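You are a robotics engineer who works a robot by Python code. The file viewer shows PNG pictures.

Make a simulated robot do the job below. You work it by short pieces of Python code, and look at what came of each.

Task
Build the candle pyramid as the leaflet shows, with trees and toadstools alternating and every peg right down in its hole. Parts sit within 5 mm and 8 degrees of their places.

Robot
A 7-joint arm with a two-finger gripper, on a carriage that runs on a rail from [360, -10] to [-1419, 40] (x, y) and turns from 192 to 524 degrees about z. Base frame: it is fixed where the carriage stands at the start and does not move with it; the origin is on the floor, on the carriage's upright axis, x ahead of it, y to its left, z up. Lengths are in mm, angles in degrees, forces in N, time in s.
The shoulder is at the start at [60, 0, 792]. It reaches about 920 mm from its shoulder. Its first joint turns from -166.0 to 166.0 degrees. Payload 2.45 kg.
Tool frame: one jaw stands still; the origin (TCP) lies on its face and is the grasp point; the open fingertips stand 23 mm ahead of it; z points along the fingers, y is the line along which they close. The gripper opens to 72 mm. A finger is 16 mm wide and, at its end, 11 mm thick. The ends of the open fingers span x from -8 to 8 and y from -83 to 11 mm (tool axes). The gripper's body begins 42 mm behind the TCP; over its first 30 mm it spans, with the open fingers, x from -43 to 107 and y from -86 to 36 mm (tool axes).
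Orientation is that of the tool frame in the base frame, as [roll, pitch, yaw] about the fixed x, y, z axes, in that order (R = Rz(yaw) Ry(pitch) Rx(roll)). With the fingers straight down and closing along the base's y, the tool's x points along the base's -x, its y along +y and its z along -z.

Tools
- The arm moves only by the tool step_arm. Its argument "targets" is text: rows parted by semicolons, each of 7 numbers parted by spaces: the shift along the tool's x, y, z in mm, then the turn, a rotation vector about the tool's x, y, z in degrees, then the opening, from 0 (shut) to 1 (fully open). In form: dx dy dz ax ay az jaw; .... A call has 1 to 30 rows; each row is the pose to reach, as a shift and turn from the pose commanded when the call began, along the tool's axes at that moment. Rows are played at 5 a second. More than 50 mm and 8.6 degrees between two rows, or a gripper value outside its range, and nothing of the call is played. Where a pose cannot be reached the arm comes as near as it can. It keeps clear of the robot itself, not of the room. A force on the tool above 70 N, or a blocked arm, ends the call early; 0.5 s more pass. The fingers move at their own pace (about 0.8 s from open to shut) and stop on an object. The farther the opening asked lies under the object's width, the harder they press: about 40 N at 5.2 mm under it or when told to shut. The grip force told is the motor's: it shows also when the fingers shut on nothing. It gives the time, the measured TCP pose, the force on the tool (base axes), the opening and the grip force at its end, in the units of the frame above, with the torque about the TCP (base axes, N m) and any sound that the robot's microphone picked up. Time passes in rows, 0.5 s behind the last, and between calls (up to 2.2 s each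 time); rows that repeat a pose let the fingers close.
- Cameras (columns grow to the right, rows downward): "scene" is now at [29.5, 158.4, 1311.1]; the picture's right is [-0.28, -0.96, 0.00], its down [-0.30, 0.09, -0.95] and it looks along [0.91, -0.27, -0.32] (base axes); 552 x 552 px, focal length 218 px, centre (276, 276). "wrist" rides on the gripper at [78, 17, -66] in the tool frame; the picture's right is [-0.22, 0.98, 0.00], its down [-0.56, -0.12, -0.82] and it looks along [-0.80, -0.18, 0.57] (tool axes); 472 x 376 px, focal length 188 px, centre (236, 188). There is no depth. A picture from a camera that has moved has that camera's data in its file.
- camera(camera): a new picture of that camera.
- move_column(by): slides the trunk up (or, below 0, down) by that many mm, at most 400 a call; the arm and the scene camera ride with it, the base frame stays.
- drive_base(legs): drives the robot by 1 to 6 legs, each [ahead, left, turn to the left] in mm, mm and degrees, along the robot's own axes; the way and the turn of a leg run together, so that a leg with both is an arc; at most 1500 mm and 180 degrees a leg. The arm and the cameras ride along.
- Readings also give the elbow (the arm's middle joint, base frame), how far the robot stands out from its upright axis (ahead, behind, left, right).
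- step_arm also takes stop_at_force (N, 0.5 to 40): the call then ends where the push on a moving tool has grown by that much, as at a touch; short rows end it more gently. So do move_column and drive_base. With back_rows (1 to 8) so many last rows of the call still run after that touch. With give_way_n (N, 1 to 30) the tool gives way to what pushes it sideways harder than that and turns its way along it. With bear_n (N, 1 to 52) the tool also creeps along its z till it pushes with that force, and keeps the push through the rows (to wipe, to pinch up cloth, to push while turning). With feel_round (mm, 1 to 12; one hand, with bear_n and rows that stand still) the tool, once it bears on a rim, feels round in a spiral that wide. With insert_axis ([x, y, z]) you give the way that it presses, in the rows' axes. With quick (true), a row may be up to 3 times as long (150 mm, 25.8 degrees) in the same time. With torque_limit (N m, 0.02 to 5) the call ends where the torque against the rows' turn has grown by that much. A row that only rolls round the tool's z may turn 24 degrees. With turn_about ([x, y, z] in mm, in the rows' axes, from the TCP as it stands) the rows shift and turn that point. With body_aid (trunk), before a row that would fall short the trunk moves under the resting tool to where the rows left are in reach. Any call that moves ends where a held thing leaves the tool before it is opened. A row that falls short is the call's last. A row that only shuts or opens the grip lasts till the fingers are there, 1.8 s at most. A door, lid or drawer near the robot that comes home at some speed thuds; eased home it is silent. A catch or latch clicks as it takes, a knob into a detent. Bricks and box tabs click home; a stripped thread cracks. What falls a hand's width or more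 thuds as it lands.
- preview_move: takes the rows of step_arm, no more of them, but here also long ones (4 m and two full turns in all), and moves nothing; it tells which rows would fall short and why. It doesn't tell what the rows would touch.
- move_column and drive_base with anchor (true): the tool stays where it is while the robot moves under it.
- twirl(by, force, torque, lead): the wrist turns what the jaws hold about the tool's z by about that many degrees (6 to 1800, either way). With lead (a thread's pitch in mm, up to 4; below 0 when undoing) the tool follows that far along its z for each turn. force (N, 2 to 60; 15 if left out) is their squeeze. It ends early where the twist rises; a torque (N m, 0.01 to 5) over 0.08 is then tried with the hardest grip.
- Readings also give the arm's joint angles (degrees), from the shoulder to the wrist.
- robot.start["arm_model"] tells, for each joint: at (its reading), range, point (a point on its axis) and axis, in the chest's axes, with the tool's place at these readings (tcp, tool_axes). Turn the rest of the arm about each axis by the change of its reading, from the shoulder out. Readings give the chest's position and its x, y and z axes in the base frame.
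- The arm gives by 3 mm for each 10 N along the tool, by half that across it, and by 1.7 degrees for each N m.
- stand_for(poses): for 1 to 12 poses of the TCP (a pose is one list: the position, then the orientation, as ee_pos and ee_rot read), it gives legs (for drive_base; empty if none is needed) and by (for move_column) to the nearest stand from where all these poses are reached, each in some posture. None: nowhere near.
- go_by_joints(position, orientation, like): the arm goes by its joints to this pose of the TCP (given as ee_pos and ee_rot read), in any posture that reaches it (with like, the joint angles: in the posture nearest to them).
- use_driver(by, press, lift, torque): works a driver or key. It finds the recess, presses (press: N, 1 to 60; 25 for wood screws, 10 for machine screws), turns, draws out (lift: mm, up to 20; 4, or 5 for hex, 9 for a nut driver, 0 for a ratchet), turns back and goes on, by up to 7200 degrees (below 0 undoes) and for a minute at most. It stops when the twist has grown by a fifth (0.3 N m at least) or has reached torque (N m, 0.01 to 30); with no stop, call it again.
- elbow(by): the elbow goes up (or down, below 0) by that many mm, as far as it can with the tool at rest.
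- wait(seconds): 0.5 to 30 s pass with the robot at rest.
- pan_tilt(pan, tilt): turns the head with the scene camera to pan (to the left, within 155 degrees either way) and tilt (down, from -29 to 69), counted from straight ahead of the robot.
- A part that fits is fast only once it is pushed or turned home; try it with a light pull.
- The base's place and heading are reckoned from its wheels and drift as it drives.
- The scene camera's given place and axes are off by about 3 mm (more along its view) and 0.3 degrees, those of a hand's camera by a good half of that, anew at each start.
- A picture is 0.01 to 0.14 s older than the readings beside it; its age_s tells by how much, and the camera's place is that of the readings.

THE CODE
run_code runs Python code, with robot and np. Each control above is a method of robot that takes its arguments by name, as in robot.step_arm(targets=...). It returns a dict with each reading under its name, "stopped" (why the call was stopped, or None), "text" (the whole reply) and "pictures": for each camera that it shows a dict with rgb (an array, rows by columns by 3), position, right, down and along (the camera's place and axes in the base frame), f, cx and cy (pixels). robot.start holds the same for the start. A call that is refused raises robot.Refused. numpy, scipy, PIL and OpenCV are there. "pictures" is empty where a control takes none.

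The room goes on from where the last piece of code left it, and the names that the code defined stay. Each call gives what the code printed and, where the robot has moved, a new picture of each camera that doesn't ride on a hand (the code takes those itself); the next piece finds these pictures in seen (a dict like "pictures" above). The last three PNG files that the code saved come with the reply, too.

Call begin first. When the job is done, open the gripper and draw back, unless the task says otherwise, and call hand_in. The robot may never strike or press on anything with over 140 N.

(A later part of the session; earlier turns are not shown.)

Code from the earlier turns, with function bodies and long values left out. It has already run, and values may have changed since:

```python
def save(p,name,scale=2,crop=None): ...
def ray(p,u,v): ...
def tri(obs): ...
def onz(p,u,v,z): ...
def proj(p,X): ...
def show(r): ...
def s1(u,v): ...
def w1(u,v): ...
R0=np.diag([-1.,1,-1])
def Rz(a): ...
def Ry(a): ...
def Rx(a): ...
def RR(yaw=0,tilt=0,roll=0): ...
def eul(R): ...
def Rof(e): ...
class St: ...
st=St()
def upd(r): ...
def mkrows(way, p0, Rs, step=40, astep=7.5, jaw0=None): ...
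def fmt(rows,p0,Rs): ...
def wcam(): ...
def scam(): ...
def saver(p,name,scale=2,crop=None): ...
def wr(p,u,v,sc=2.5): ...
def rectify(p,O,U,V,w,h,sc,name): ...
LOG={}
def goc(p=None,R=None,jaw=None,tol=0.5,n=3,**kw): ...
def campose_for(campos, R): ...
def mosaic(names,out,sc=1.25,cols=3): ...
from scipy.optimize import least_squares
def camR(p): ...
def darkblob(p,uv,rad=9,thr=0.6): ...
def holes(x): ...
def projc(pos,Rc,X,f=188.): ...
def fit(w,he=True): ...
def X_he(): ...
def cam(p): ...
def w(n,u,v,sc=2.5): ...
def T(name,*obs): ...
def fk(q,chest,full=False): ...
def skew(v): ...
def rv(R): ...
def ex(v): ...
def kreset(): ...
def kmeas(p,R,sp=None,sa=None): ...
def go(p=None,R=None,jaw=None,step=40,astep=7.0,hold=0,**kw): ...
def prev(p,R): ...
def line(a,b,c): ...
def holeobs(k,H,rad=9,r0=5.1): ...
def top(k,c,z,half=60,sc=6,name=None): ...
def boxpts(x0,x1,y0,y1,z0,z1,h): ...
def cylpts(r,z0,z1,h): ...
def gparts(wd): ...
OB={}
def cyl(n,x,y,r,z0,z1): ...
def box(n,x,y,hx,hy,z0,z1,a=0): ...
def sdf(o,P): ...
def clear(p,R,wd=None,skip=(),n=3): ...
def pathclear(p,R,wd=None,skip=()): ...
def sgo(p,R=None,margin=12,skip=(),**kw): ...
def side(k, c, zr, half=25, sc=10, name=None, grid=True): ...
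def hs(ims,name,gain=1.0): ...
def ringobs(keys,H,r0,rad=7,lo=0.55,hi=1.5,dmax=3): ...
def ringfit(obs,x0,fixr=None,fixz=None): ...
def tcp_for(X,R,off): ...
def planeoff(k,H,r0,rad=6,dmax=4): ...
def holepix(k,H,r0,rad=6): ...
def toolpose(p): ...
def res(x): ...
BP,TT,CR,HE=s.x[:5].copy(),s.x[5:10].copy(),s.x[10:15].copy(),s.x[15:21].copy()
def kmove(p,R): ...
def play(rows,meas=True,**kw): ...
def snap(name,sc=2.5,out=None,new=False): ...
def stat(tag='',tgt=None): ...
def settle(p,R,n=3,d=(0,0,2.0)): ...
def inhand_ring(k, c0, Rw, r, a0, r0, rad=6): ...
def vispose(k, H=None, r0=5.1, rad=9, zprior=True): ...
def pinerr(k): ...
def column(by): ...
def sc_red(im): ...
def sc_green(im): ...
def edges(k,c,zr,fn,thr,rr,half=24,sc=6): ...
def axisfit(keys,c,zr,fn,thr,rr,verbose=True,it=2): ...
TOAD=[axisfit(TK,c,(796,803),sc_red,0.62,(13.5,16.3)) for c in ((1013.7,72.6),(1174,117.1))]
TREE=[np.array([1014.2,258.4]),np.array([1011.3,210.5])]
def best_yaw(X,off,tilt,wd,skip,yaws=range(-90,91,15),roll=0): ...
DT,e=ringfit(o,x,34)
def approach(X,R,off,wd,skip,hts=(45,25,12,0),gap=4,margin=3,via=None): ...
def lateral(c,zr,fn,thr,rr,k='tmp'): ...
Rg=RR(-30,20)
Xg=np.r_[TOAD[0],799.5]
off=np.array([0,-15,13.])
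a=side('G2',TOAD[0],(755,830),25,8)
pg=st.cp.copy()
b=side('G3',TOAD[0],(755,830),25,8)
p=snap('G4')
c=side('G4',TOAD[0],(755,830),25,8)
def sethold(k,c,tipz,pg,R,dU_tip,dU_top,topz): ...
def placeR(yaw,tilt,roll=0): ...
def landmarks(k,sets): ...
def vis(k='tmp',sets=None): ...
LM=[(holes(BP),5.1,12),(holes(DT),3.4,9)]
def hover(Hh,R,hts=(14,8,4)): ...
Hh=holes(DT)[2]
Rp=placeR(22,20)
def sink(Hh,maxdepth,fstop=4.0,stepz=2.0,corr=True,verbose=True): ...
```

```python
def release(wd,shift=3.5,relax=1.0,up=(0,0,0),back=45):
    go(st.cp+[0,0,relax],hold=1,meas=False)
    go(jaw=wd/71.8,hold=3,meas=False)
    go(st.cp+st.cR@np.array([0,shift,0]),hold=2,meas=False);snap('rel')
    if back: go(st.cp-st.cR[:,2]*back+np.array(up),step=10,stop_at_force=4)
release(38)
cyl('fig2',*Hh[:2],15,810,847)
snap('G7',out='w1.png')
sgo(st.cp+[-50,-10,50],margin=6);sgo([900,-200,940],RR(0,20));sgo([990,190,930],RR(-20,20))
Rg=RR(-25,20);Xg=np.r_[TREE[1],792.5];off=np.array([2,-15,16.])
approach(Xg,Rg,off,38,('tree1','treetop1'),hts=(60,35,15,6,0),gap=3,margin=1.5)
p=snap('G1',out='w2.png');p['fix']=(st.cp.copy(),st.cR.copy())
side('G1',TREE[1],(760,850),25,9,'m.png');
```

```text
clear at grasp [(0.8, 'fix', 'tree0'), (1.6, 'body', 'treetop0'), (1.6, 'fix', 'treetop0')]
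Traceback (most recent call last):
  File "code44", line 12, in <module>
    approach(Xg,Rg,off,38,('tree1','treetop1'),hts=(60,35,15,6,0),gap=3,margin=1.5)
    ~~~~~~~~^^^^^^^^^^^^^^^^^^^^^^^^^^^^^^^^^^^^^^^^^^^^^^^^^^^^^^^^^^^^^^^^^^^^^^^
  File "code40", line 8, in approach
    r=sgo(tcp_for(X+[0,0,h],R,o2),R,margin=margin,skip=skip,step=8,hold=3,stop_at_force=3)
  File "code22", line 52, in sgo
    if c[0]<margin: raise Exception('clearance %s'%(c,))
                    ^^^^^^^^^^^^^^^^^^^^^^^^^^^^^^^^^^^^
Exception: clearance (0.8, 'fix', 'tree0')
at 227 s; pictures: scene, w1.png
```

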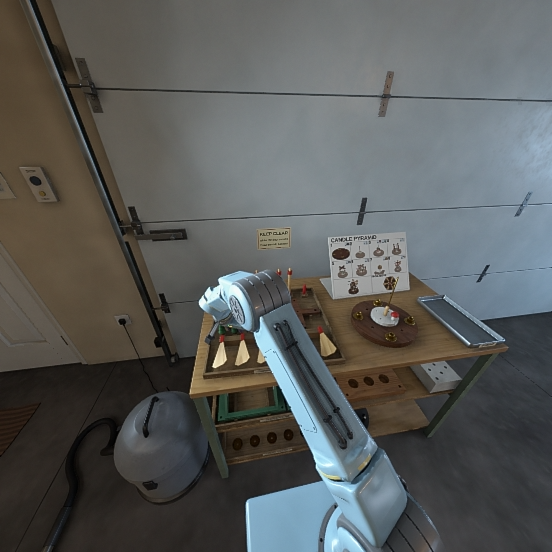

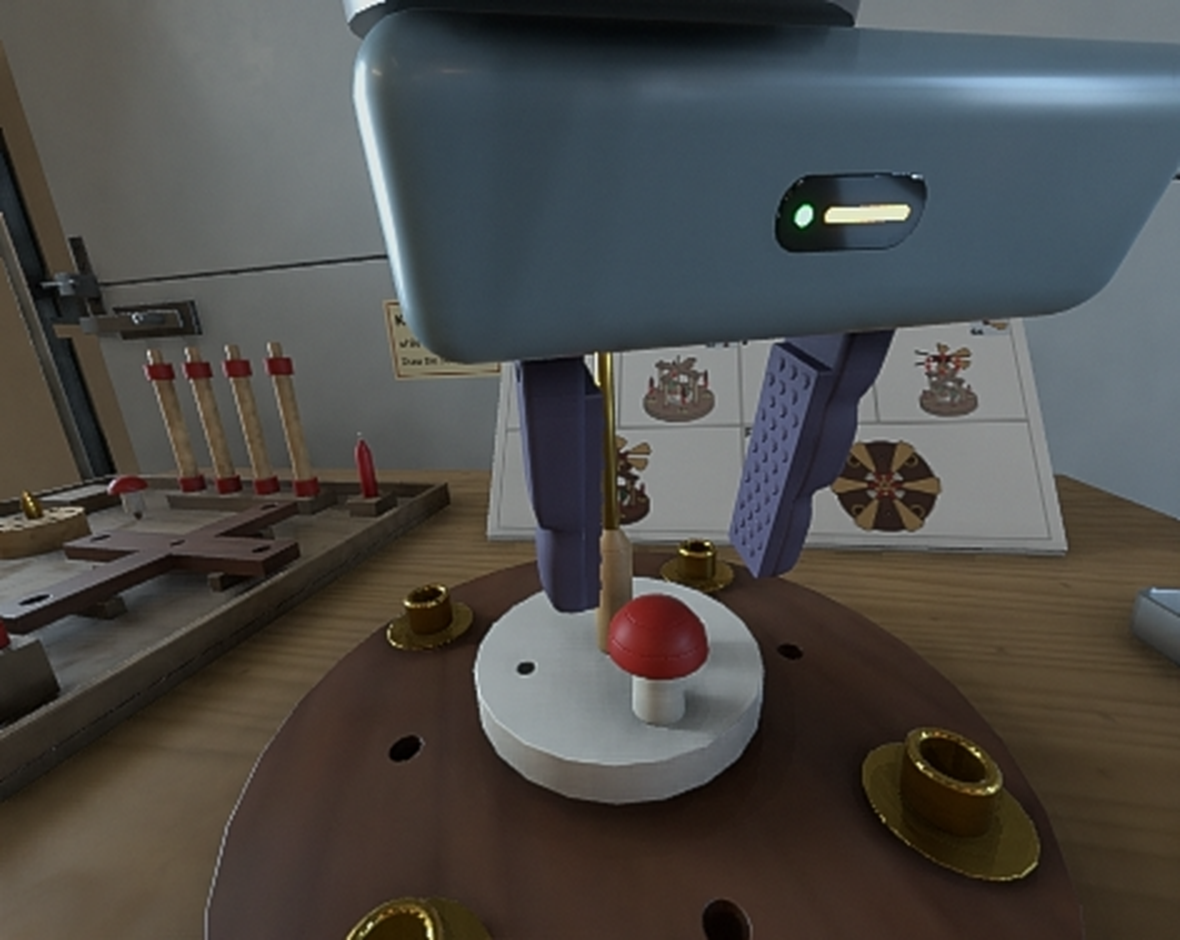

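```python
def treemodel(n,c,z0):
    for i,(r,a,b) in enumerate([(15,0,14),(13,14,19),(12,19,32),(9.5,32,48),(7,48,56),(4.5,56,63.5)]): cyl('%s_%d'%(n,i),c[0],c[1],r,z0+a,z0+b)
def drop(prefix):
    for k in [k for k in OB if k.startswith(prefix)]: OB.pop(k)
drop('tree');treemodel('tree0',TREE[0],780.2)
for yw in (-25,-35,-45): R=RR(yw,20);print(yw,clear(tcp_for(Xg,R,off-[0,2,0]),R,37))
p=snap('G1',out='w2.png');p['fix']=(st.cp.copy(),st.cR.copy())
side('G1',TREE[1],(760,850),25,9,'m.png');stat()
```

```text
-25 [(1.3, 'fix', 'tree0_2'), (2.6, 'body', 'tree0_5'), (2.6, 'fix', 'tree0_1')]
-35 [(-0.0, 'body', 'tree0_5'), (1.1, 'fix', 'tree0_3'), (2.3, 'fix', 'tree0_4')]
-45 [(-1.4, 'body', 'tree0_5'), (3.2, 'fix', 'tree0_4'), (3.2, 'fix', 'tree0_5')]
 cmd [1015.8  227.8  813.7] meas-cmd [ 0.2 -0.8 -0.9] [ 0.02 -0.09 -0.08] F [ 1.5 -0.7 -0.7] M [0.   0.03 0.05] w 38.2 g 0.0
at 227 s; pictures: w2.png, m.png
```

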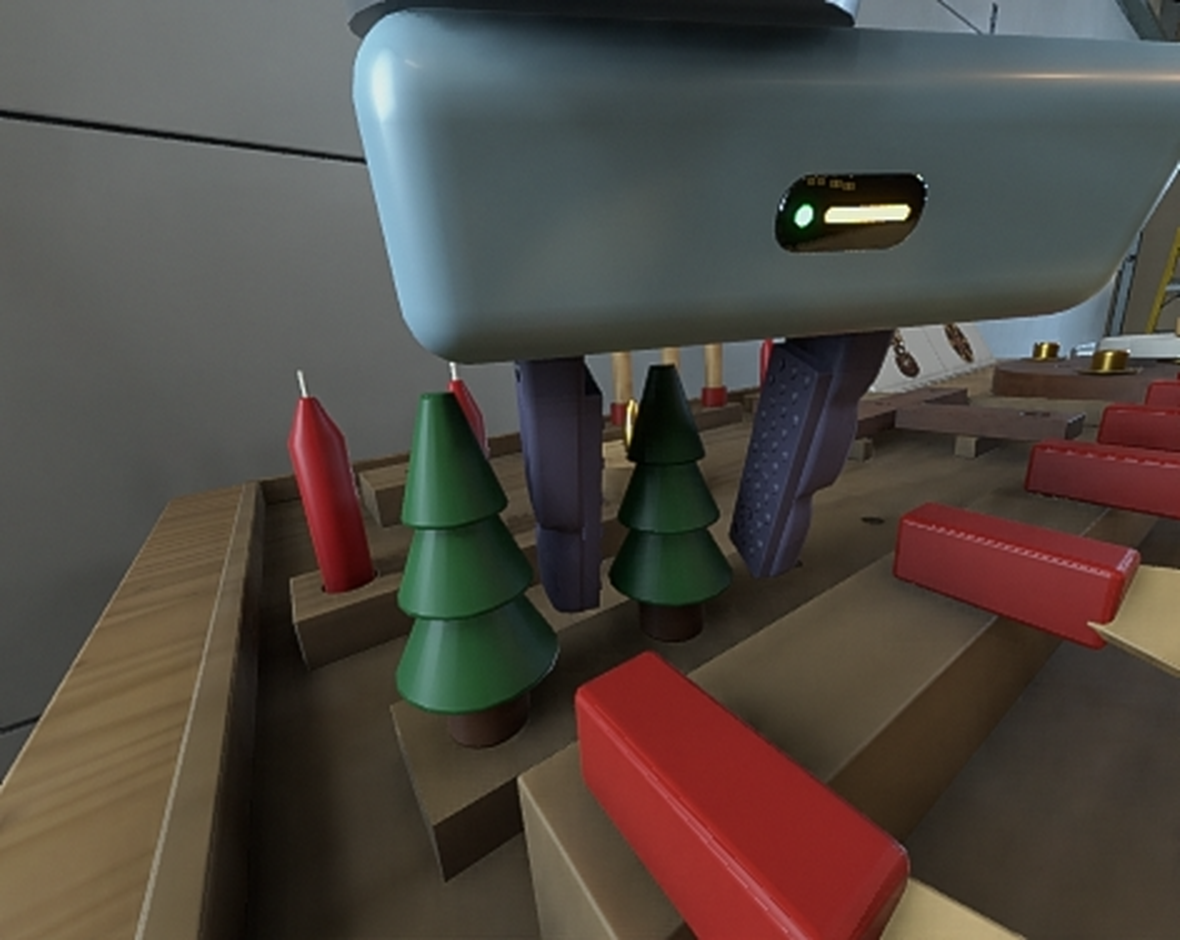

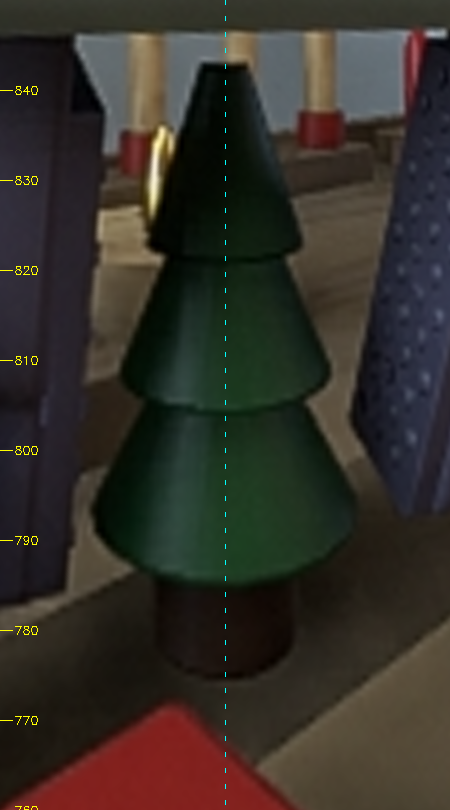

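```python
def grab(c,Xg,Rg,off,wclose,zr,lift=30,gap=0.3,steps=(3,8,16)):
    go(tcp_for(Xg,Rg,off-np.array([0,gap,0])),Rg,hold=3);stat()
    p=snap('G2');p['fix']=(st.cp.copy(),st.cR.copy());a=side('G2',c,zr,25,7)
    pg=st.cp.copy();R=st.cR.copy()
    go(jaw=wclose/71.8,hold=4,meas=False);stat('shut')
    p=snap('G3');p['fix']=(pg.copy(),R);b=side('G3',c,zr,25,7)
    for dz in list(steps)+[lift]:
        r=go(pg+[0,0,dz],step=6,hold=2,stop_at_force=8)
        if r['stopped'] or np.linalg.norm(st.F)>4: print('!!',dz,st.F)
        if r['stopped']: break
    stat('up')
    p=snap('G4');p['fix']=(pg.copy(),R);cc=side('G4',c,zr,25,7)
    hs([a,b,cc],'m.png',1.6);st.pg=pg;st.Rgr=R
go(tcp_for(Xg+[0,0,4],Rg,off-[0,1.5,0]),Rg,hold=3)
go(tcp_for(Xg,Rg,off-[0,1.5,0]),Rg,hold=3,stop_at_force=3);stat()
grab(TREE[1],Xg,Rg,off,25.0,(760,850))
```

```text
cmd [1015.1  226.8  808. ] meas-cmd [ 0.2 -0.3 -0.5] [ 0.08  0.3  -0.07] F [-0.2  1.6 -0.1] M [-0.01  0.01  0.  ] w 38.2 g 0.1
 cmd [1014.3  225.8  808.2] meas-cmd [-0.5 -0.2 -0.1] [ 0.08  0.3  -0.08] F [-0.8 -0.1  0. ] M [0.01 0.   0.01] w 38.2 g 0.1
shut cmd [1014.3  225.8  808.2] meas-cmd [-1.4 -0.8 -0. ] [-0.11 -0.15 -0.08] F [ 0.3 -1.6 -0.2] M [-0.06  0.04  0.01] w 27.9 g 23.5
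up cmd [1014.2  226.3  838.4] meas-cmd [-0.2  0.9  0.4] [ 0.02 -0.08 -0.03] F [ 0.3 -0.3  0.3] M [0.01 0.03 0.03] w 27.9 g 23.4
at 236 s; pictures: scene, m.png
```

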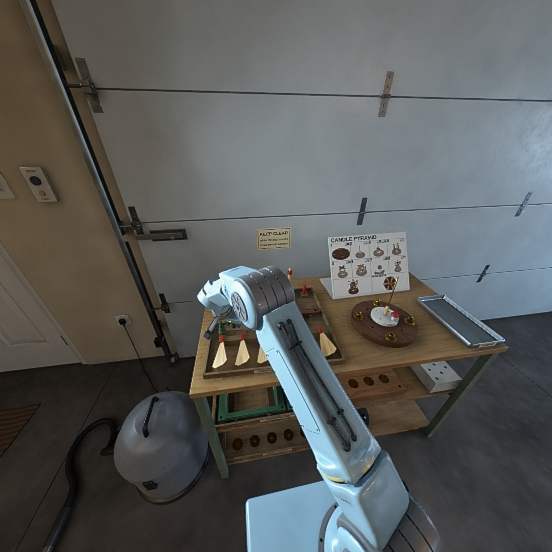

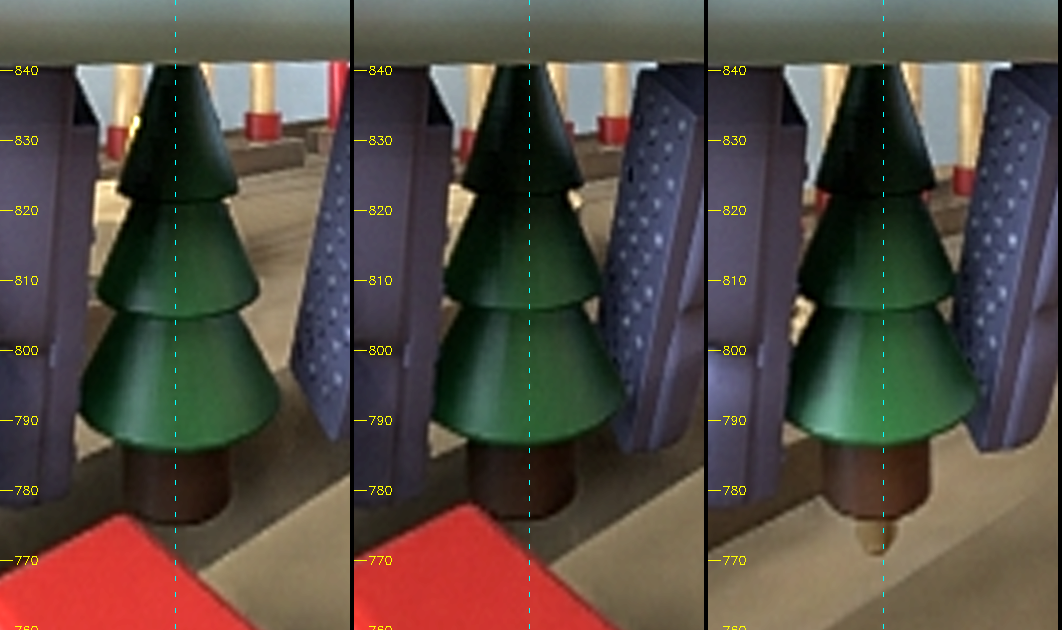

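```python
sethold('G4',TREE[1],771,st.pg,st.Rgr,-1.0,-0.9,823)
def discangle(keys):
    global DT,LM
    for k in keys: landmarks(k,[(holes(BP),5.1,12)])
    o=ringobs(keys,holes(DT),3.4,9,0.7,1.35,6)
    def f(a):
        H=holes(np.r_[DT[:4],a]);return np.concatenate([(proj(cam(k),H[j])-uv) for k,j,uv,_ in o])
    s=least_squares(f,[DT[4]]);DT[4]=s.x[0];print('disc angle',DT[4].round(2),len(o),np.abs(s.fun).max().round(2));LM=[(holes(BP),5.1,12),(holes(DT),3.4,9)]
discangle(['G7'])
Hh=holes(DT)[3];Rp=placeR(-60,20);print(Hh,clear(tcp_for(Hh-[0,0,9],Rp,st.tip),Rp,38,('disc',)))
sgo(st.cp+[0,0,80],margin=2);sgo([920,-150,940],RR(-40,20));sgo(tcp_for(Hh+[-25,45,60],Rp,st.tip),Rp,hold=2)
sgo(tcp_for(Hh+[-3,6,35],Rp,st.tip),Rp,margin=6,hold=3);snap('G8');sgo(tcp_for(Hh+[0,0,22],Rp,st.tip),Rp,margin=4,hold=3);snap('G9');discangle(['G8','G9']);Hh=holes(DT)[3]
hover(Hh,Rp);print(st.q)
snap('G5',out='w1.png');side('G5',Hh,(795,865),25,9,'m.png');
```

```text
tip [  8.86 -14.2   36.35] ax [0.34  0.002 0.94 ]
disc angle 29.71 1 0.16
[ 950.06391514 -371.4651375   810.89958091] [(6.6, 'mov', 'fig2'), (6.9, 'body', 'shaft'), (9.2, 'wrist', 'shaft')]
disc angle 29.5 4 0.31
14 tip err [-0.16 -0.7  -0.45] 3
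8 tip err [ 1.13 -0.09 -0.2 ] 4
4 tip err [ 1.17  0.46 -0.55] 3
[ 25.7  44.5  -6.7  82.6 -19.5  42.1  25.4]
at 246 s; pictures: scene, w1.png, m.png
```

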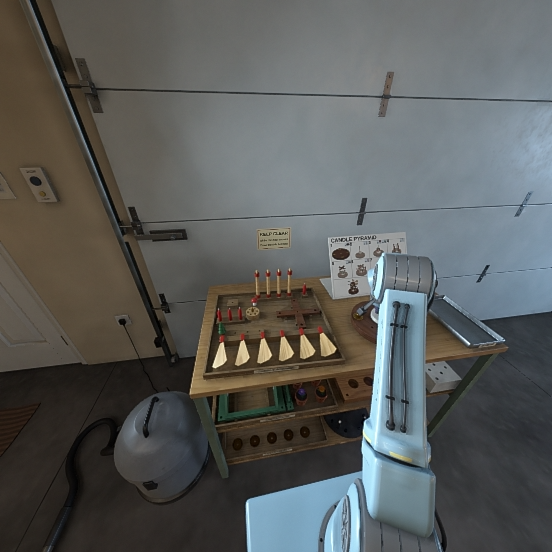

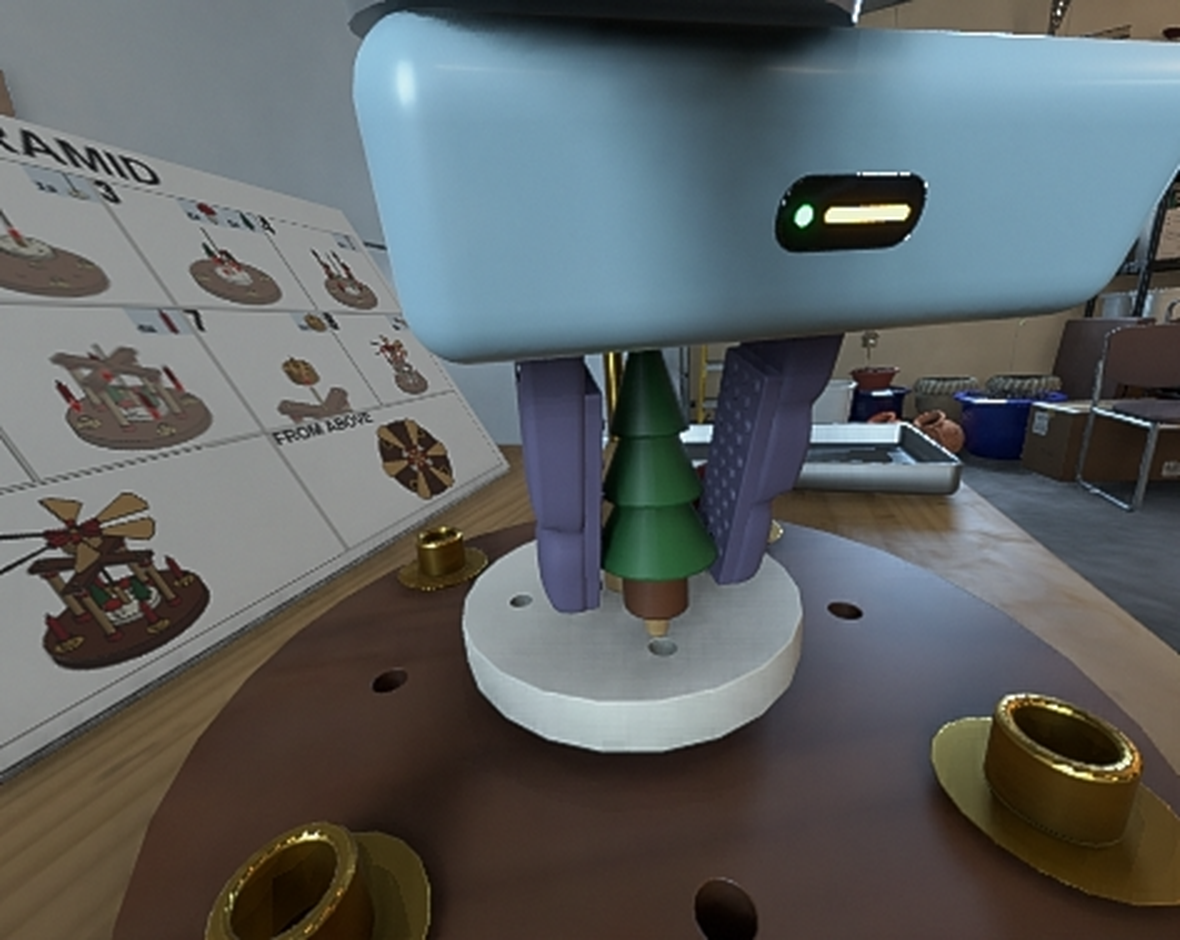

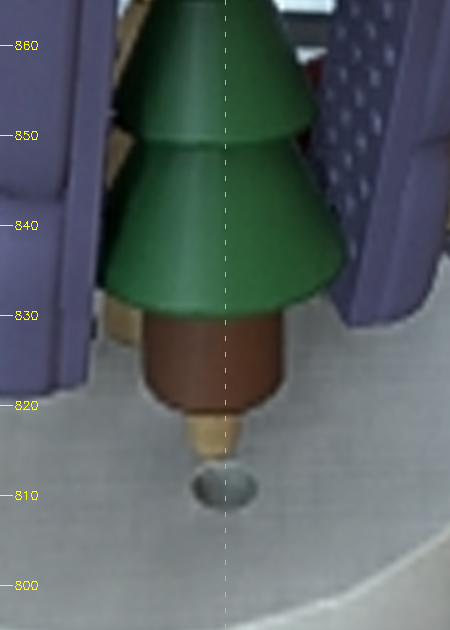

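```python
def center(Hh,tol=0.45,n=4):
    tip,m=vis()
    for i in range(n):
        e=(tip-Hh)[:2]
        if np.linalg.norm(e)<tol: break
        go(st.cp+np.r_[-0.8*e,0],hold=2,meas=False);tip,m=vis()
    print('centred',(tip-Hh).round(2),m)
center(Hh)
d=sink(Hh,13,3.0)
snap('G6');side('G6',Hh,(795,865),25,9,'m.png');
```

```text
centred [-0.49 -0.19  4.47] 3
[ 0.5 -0.   2.9] 4 F [ 1.1 -0.1  0.3] M [0.02 0.03 0.01]
[0.6 0.4 0.4] 3 F [-0.3  0.2  0.3] M [ 0.01 -0.02 -0.01]
[ 0.4 -0.1 -1.5] 3 F [ 0.6 -0.1  0. ] M [-0.03  0.01 -0.02]
[ 0.3 -0.3 -3.5] 3 F [ 0.2 -0.2 -0.9] M [-0.02  0.03 -0.02]
[ 0.5 -0.  -4.9] 3 F [0.1 0.4 0.9] M [-0.02  0.02  0.03]
[ 0.5 -0.3 -7.1] 2 F [-0.6 -0.3  0.2] M [-0.01  0.    0.  ]
[ 0.6  1.  -9.5] 3 F [-0.4 -1.6  0.5] M [-0.04 -0.01 -0.01]
[  0.5   0.4 -10.5] 2 F [-1.   0.6  2.8] M [-0.02  0.05 -0.02]
[  0.2   0.1 -10.8] 2 F [0.5 0.9 5.2] M [-0.07  0.02  0.01]
at 257 s; pictures: scene, m.png
```

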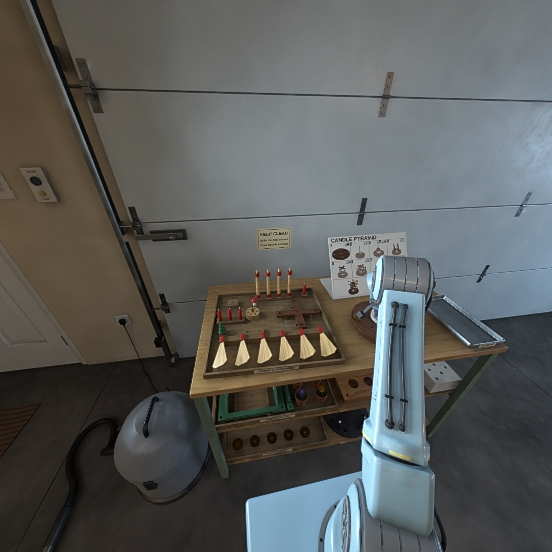

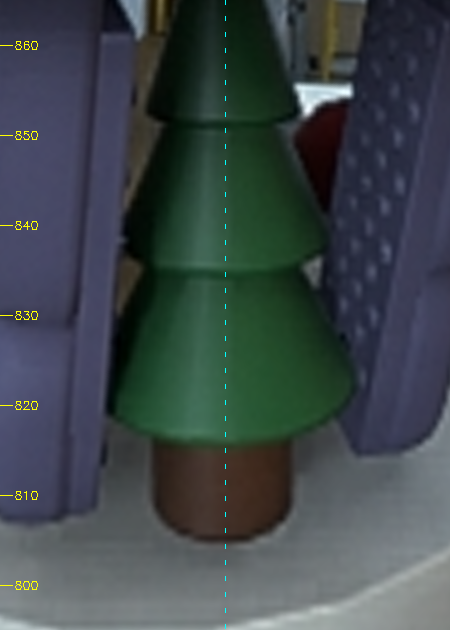

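```python
release(37,3.0,back=55)
snap('G7',out='w1.png');treemodel('fig3',Hh,810.9)
sgo(st.cp+[-20,35,40],margin=5);sgo([890,-330,1060],RR(-30,10),margin=10)
column(60)
Rt=RR(45,0);Xs=np.r_[BP[:2],988];offs=np.array([0,-3,12.])
sgo(tcp_for(Xs+[0,0,50],Rt,offs-[0,6,0]),Rt,jaw=20/71.8,hold=3);print(st.q,st.r['text'].split('joints allow')[1][:60])
go(st.cp+[0,0,-15],hold=3);snap('S1',out='w2.png');landmarks('S1',[(holes(BP),5.1,12)])
side('S1',BP,(900,1010),25,8,'m.png');
```

```text
[ 889.7 -332.4 1121.1] [ 37.   26.6   4.4  75.4 -24.2  80.5 -26.3] [356.1, -9.7, 984.1]
[  39.7   51.7   13.9   41.1  -44.7  106.6 -109.7]  a turn about the tool's z of: [350.0, -60.0]
trunk travel l
at 270 s; pictures: scene, w1.png, w2.png, m.png
```

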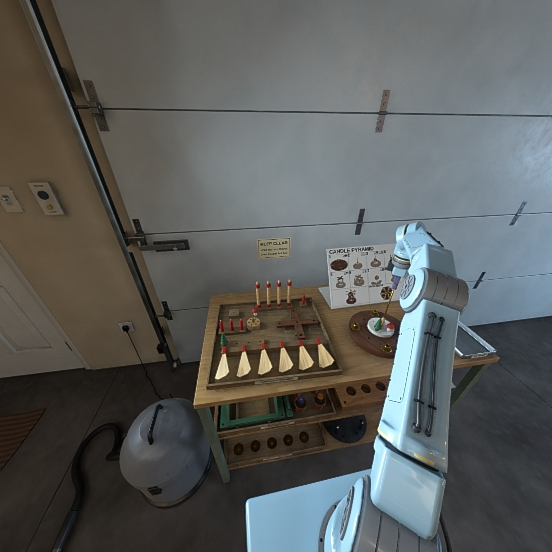

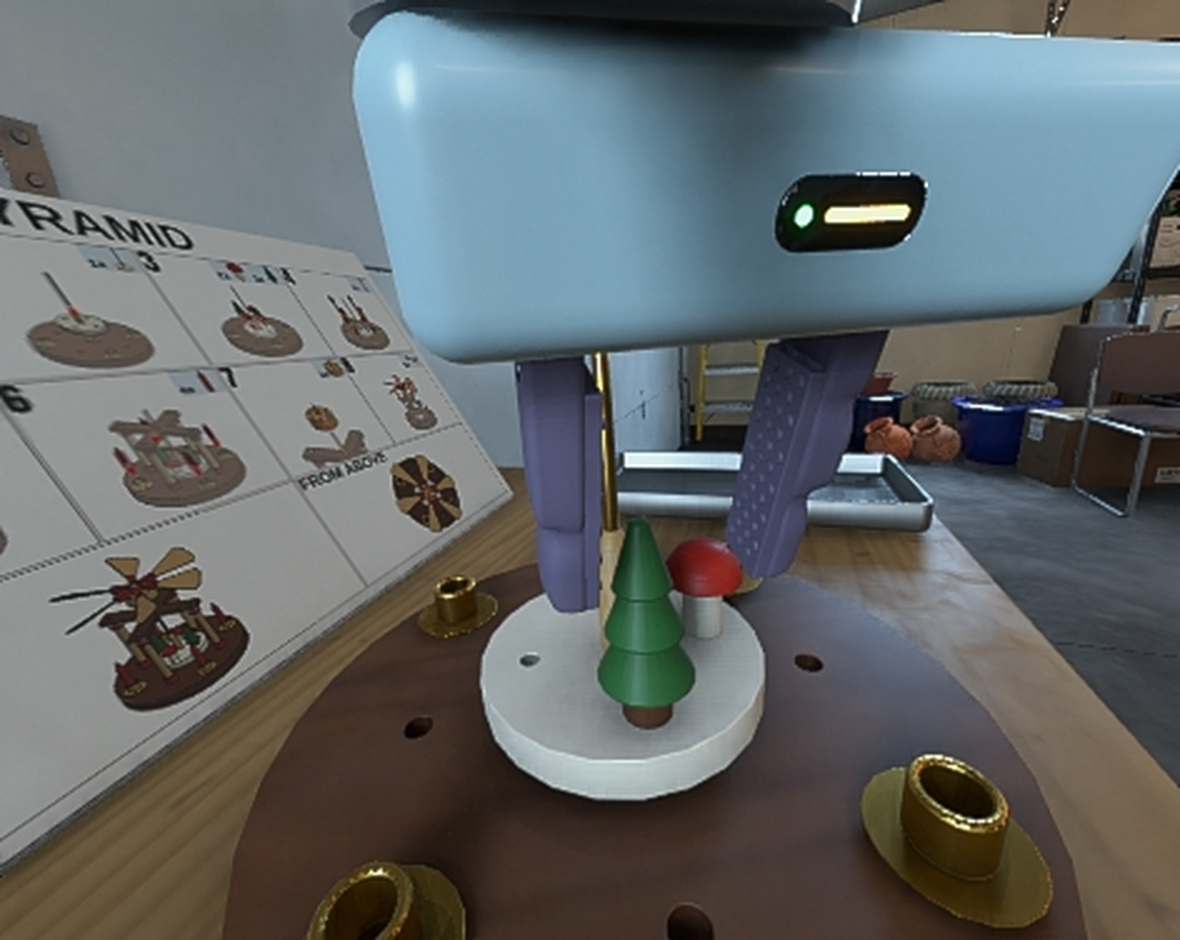

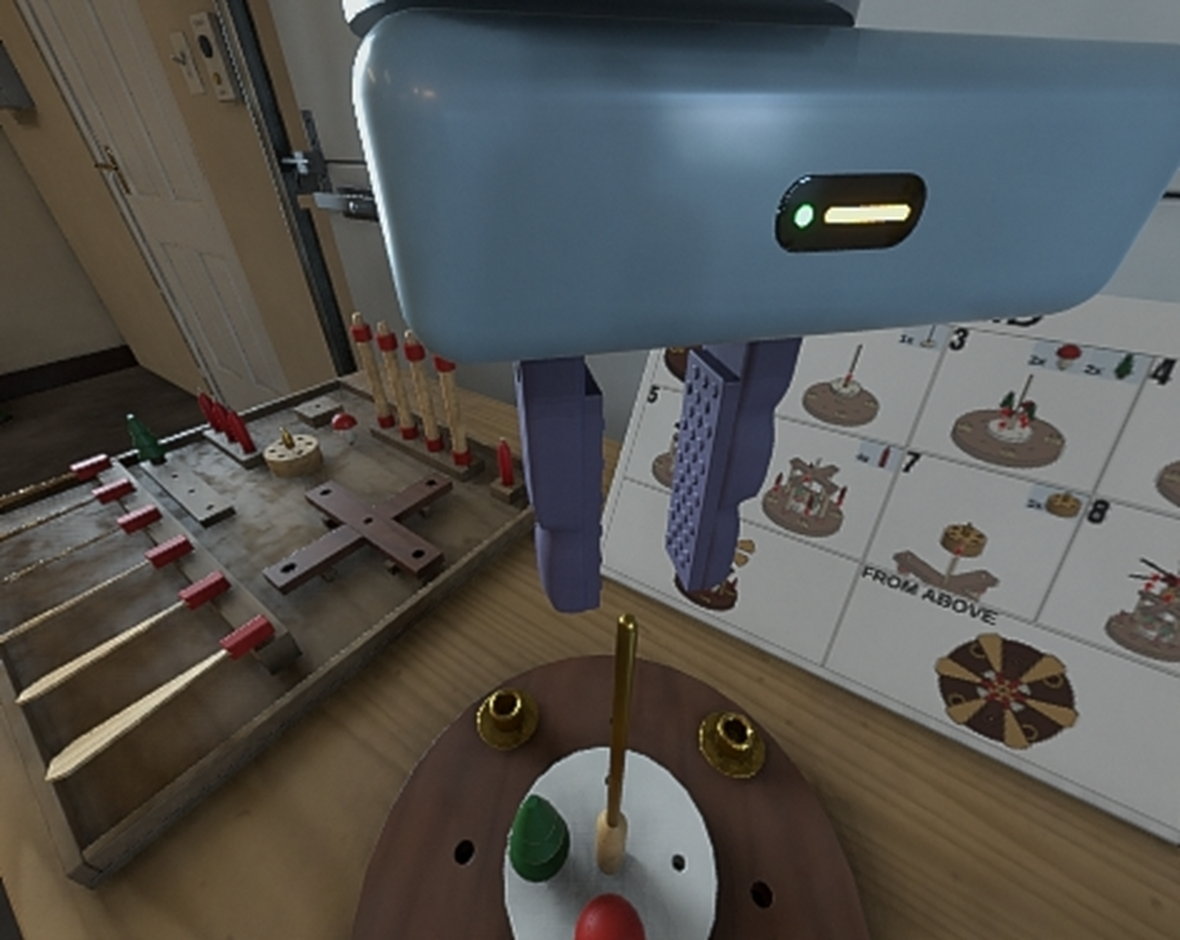

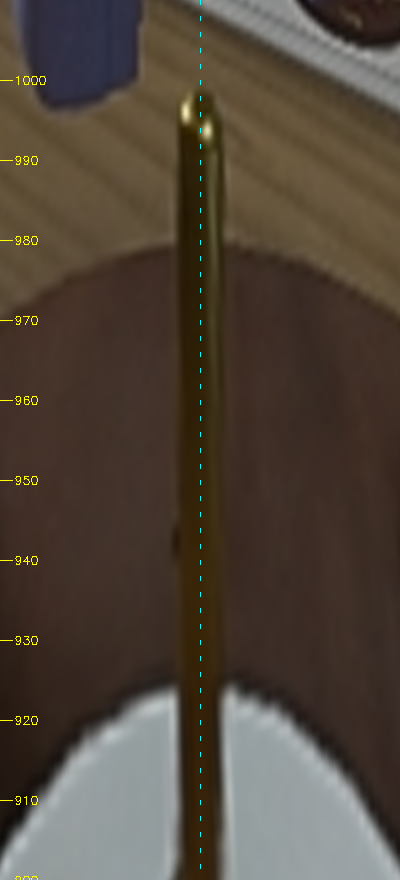

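```python
discangle(['G7','S1'])
def spin(dyaw,z=988,fine=6.0):
    y0=eul(st.cR@R0.T)[2]
    for h in (18,0): go(tcp_for(np.r_[BP[:2],z+h],RR(y0,0),offs-[0,4,0]),RR(y0,0),step=8,hold=3,stop_at_force=3)
    go(tcp_for(np.r_[BP[:2],z],RR(y0,0),offs-[0,0.2,0]),RR(y0,0),hold=3)
    go(jaw=3.8/71.8,hold=4,meas=False);stat('pinched')
    n=int(np.ceil(abs(dyaw)/fine));ys=[y0+dyaw*(i+1)/n for i in range(n)]
    for i in range(0,n,8):
        rows=[(tcp_for(np.r_[BP[:2],z],RR(y,0),offs),RR(y,0),st.jaw) for y in ys[i:i+8]]
        r=play(rows+[rows[-1]]);stat('turn')
        if r['stopped'] or np.linalg.norm(st.F)>6: print('abort');break
    go(jaw=18/71.8,hold=3,meas=False)
    go(st.cp+st.cR@np.array([0,5,0]),hold=1)
    go(st.cp+[0,0,45],step=12,hold=2)
spin(-(180+DT[4]-BP[4]))
DT[4]=BP[4];snap('S2',out='w1.png');discangle(['S2']);print(st.q)
```

```text
disc angle 29.06 2 0.19
pinched cmd [ 964.5 -398.5 1000.4] meas-cmd [-0.2  0.2  0.5] [-0.05 -0.17 -0.01] F [ 1.   0.2 -0.3] M [-0.04 -0.04  0.  ] w 5.3 g 39.3
turn cmd [ 966.7 -398.7 1000.1] meas-cmd [-0.1 -0.1  0. ] [ 0.   -0.   -0.02] F [-0.1 -0.4  3. ] M [0.04 0.06 0.  ] w 5.3 g 38.8
turn cmd [ 969.4 -399.  1000.5] meas-cmd [0.  0.  0.1] [-0.03  0.   -0.01] F [-1.1 -0.7  4.7] M [-0.07  0.    0.04] w 5.3 g 38.7
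turn cmd [ 970.2 -400.9  999.6] meas-cmd [ 0.   0.1 -0. ] [-0.02  0.01  0.01] F [-0.7 -0.7  3.3] M [-0.21  0.04  0.03] w 6.2 g 39.1
turn cmd [ 968.6 -403.5 1000.7] meas-cmd [-0.1 -0.1  0.1] [ 0.02 -0.01 -0.01] F [ 0.5 -0.1  4.9] M [-0.03  0.02  0.05] w 6.2 g 39.1
disc angle 31.06 1 0.18
[ 30.2  57.5 -20.4  31.  -20.3 114.   59.5]
at 287 s; pictures: scene, w1.png
```

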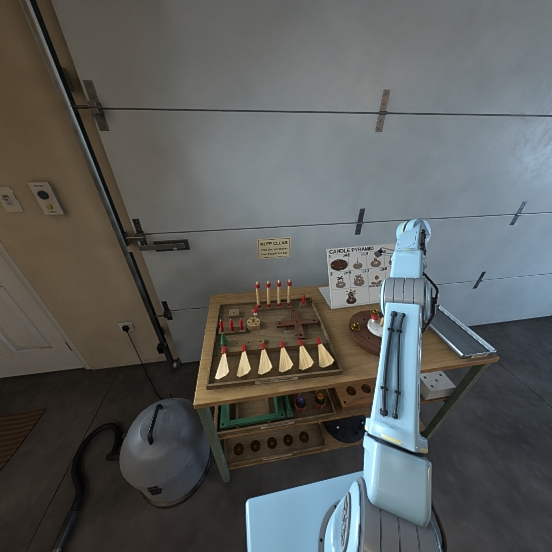

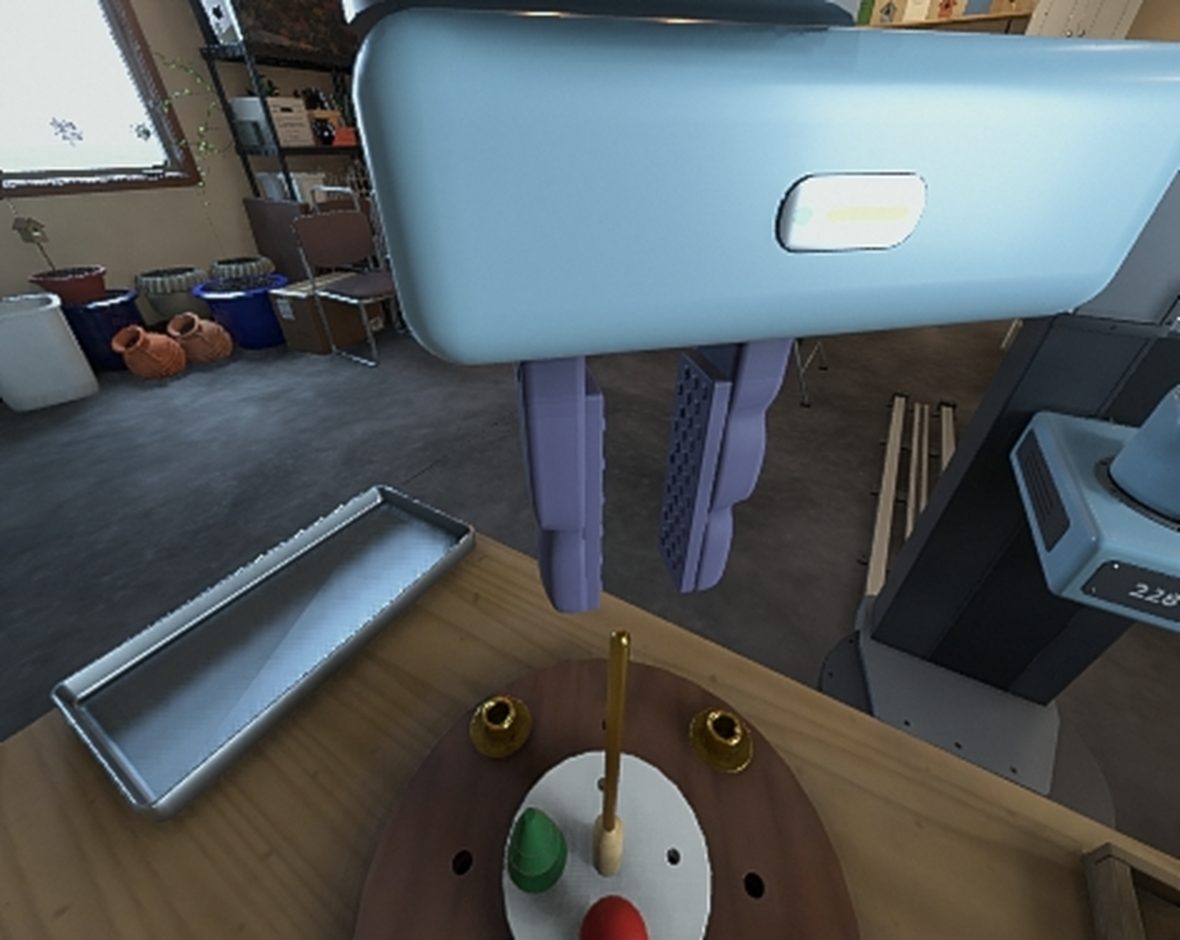

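```python
drop('fig');cyl('fig0',*holes(DT)[0][:2],15,810,847);treemodel('fig1',holes(DT)[1],810.9)
sgo([900,-280,1060],RR(-60,10));sgo([1050,80,960],RR(3,20))
Rg=RR(4,20);Xg=np.r_[TOAD[1],799.5];off=np.array([0,-15,13.])
approach(Xg,Rg,off,40,('toad1',))
p=snap('G1',out='w1.png');p['fix']=(st.cp.copy(),st.cR.copy());print(st.q)
side('G1',TOAD[1],(755,830),25,9,'m.png');
```

```text
clear at grasp [(5.4, 'body', 'pil1'), (10.0, 'cam', 'can2'), (11.4, 'body', 'pil0')]
Traceback (most recent call last):
  File "code51", line 5, in <module>
    approach(Xg,Rg,off,40,('toad1',))
    ~~~~~~~~^^^^^^^^^^^^^^^^^^^^^^^^^
  File "code40", line 6, in approach
    sgo(tcp_for(X+[0,0,hts[0]+25],R,o2),R,jaw=wd/71.8,hold=2)
    ~~~^^^^^^^^^^^^^^^^^^^^^^^^^^^^^^^^^^^^^^^^^^^^^^^^^^^^^^
  File "code22", line 52, in sgo
    if c[0]<margin: raise Exception('clearance %s'%(c,))
                    ^^^^^^^^^^^^^^^^^^^^^^^^^^^^^^^^^^^^
Exception: clearance (5.7, 'body', 'pil1')
at 292 s; pictures: scene
```

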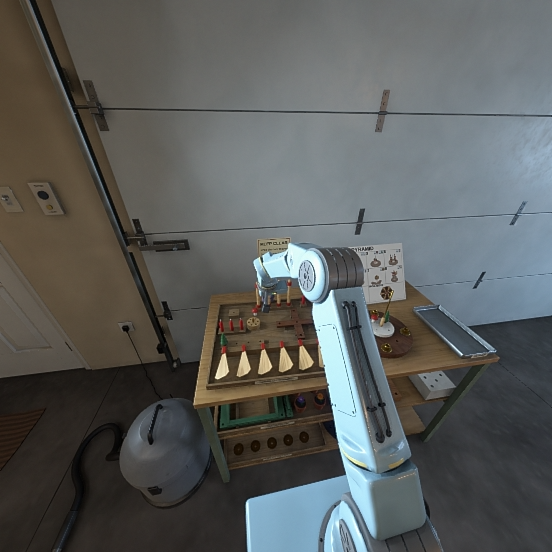

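```python
def approach(X,R,off,wd,skip,hts=(45,25,12,0),gap=4,margin=3,dirn=None):
    X=np.array(X,float);off=np.array(off,float);dirn=np.array([0,0,1.]) if dirn is None else np.array(dirn)
    o2=off-[0,gap,0]
    print('clear at grasp',clear(tcp_for(X,R,o2),R,wd,skip))
    sgo(tcp_for(X+dirn*(hts[0]+25),R,o2),R,jaw=wd/71.8,hold=2,margin=max(margin,8))
    for h in hts:
        r=sgo(tcp_for(X+dirn*h,R,o2),R,margin=margin,skip=skip,step=8,hold=3,stop_at_force=3)
        if r['stopped']: raise Exception('touch')
    stat('at grasp')
Rg=RR(2,22)
approach(Xg,Rg,off,40,('toad1',),dirn=-Rg[:,2])
p=snap('G1',out='w1.png');p['fix']=(st.cp.copy(),st.cR.copy());print(st.q)
side('G1',TOAD[1],(755,830),25,9,'m.png');
```

```text
clear at grasp [(7.0, 'cam', 'can2'), (9.6, 'body', 'pil1'), (12.4, 'body', 'hubtip')]
at grasp cmd [1169.5  135.5  811.8] meas-cmd [-0.3 -0.2  0.4] [-0.03  0.13 -0.01] F [ 0.1  0.1 -0.4] M [ 0.   -0.02  0.01] w 40.0 g 0.0
[ -8.7  69.3   9.2  47.9 -30.3  49.4   5.9]
at 299 s; pictures: scene, w1.png, m.png
```

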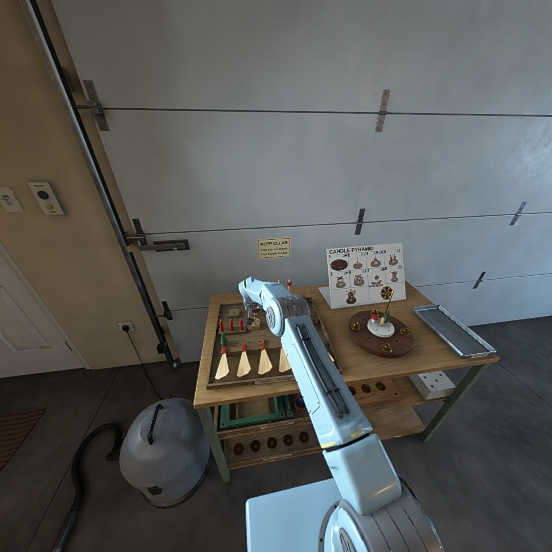

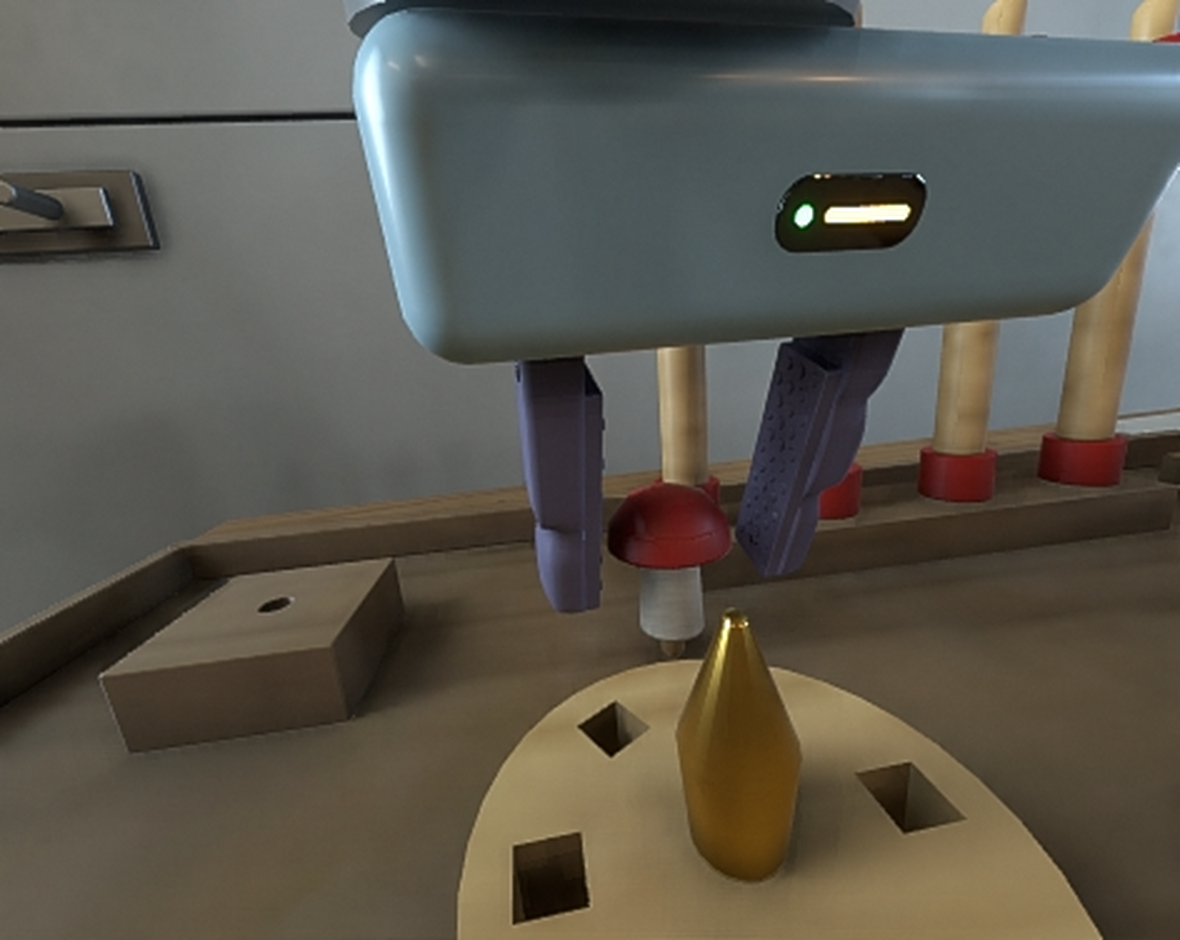

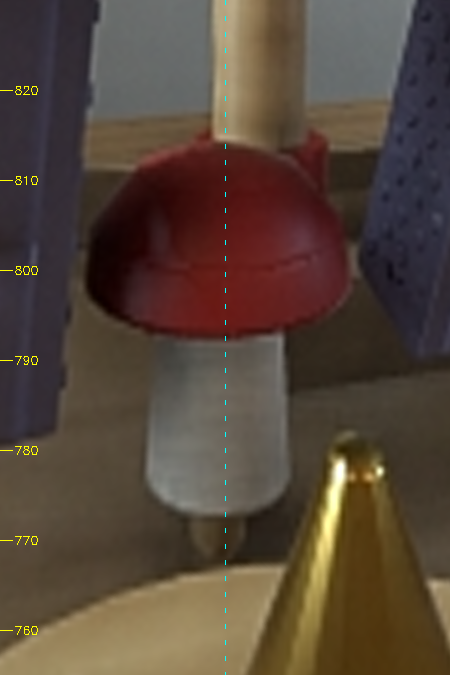

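```python
LOG['HB1']=LOG['G1']
grab(TOAD[1],Xg,Rg,off,25.5,(755,830),lift=25,gap=1.0,steps=(6,))
```

```text
cmd [1169.7  132.   811.8] meas-cmd [-0.3 -1.4  0.6] [-0.01  0.14 -0.02] F [ 0.3 -0.7  0.4] M [ 0.02 -0.02 -0.02] w 40.0 g 0.0
shut cmd [1169.7  132.   811.8] meas-cmd [-0.4 -1.3  0.8] [ 0.06  0.12 -0.05] F [ 1.1 -0.8  1. ] M [-0.01  0.01  0.01] w 27.9 g 20.6
up cmd [1169.3  132.4  836.4] meas-cmd [-0.5  0.6 -0.7] [-0.02  0.06 -0.03] F [0.3 1.2 0. ] M [-0.02 -0.01 -0.01] w 27.9 g 21.2
at 304 s; pictures: scene, m.png
```

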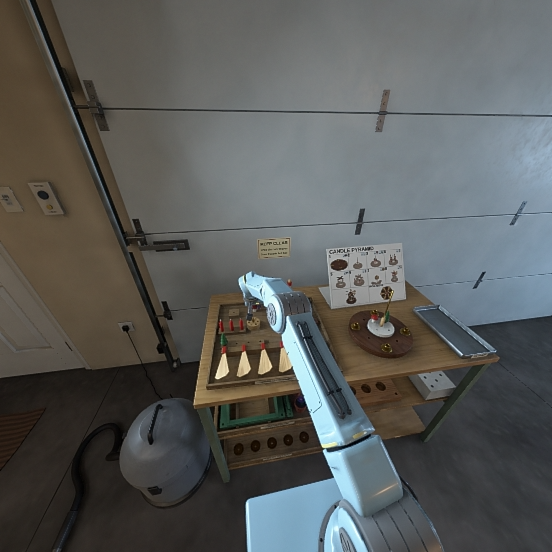

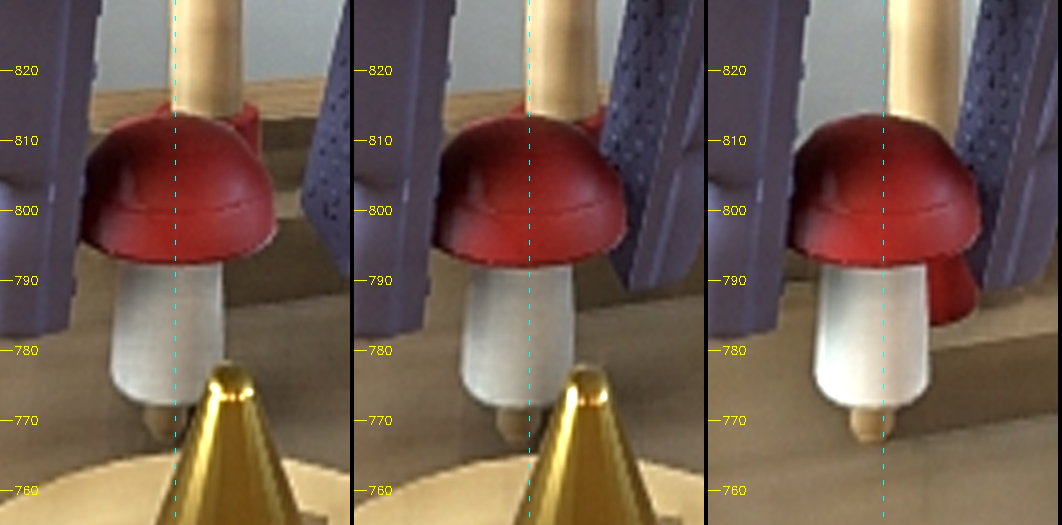

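```python
sethold('G4',TOAD[1],767.5,st.pg,st.Rgr,-1.9,-1.1,799);OB.pop('toad1')
Hh=holes(DT)[2];Rp=placeR(24,22);print(Hh,clear(tcp_for(Hh-[0,0,9],Rp,st.tip),Rp,38,('disc',)))
sgo(st.cp+[-30,0,75],margin=6);sgo([900,-200,950],RR(0,20));column(-60);sgo(tcp_for(Hh+[-45,-20,60],Rp,st.tip),Rp,hold=2)
sgo(tcp_for(Hh+[-6,-3,35],Rp,st.tip),Rp,margin=6,hold=3);snap('G8');sgo(tcp_for(Hh+[0,0,22],Rp,st.tip),Rp,margin=4,hold=3);snap('G9');discangle(['G8','G9']);Hh=holes(DT)[2]
hover(Hh,Rp);center(Hh)
snap('G5');side('G5',Hh,(795,865),25,9,'m.png');
```

```text
tip [ 11.32 -13.6   43.22] ax [0.366 0.024 0.93 ]
[ 937.78922207 -418.53833477  810.89958091] [(9.5, 'body', 'shaft'), (12.9, 'mov', 'fig1_0'), (14.2, 'wrist', 'shaft')]
[ 898.4 -197.7  890.6] [ 44.4  28.   27.1 111.4 -18.9  28.7 -19.8] [357.2, -10.0, 924.3]
disc angle 31.07 4 0.3
14 tip err [ 0.16  1.81 -0.01] 4
8 tip err [-0.15  0.83 -0.47] 4
4 tip err [-0.04  1.   -0.56] 3
centred [-0.13 -0.09  3.35] 3
at 317 s; pictures: scene, m.png
```

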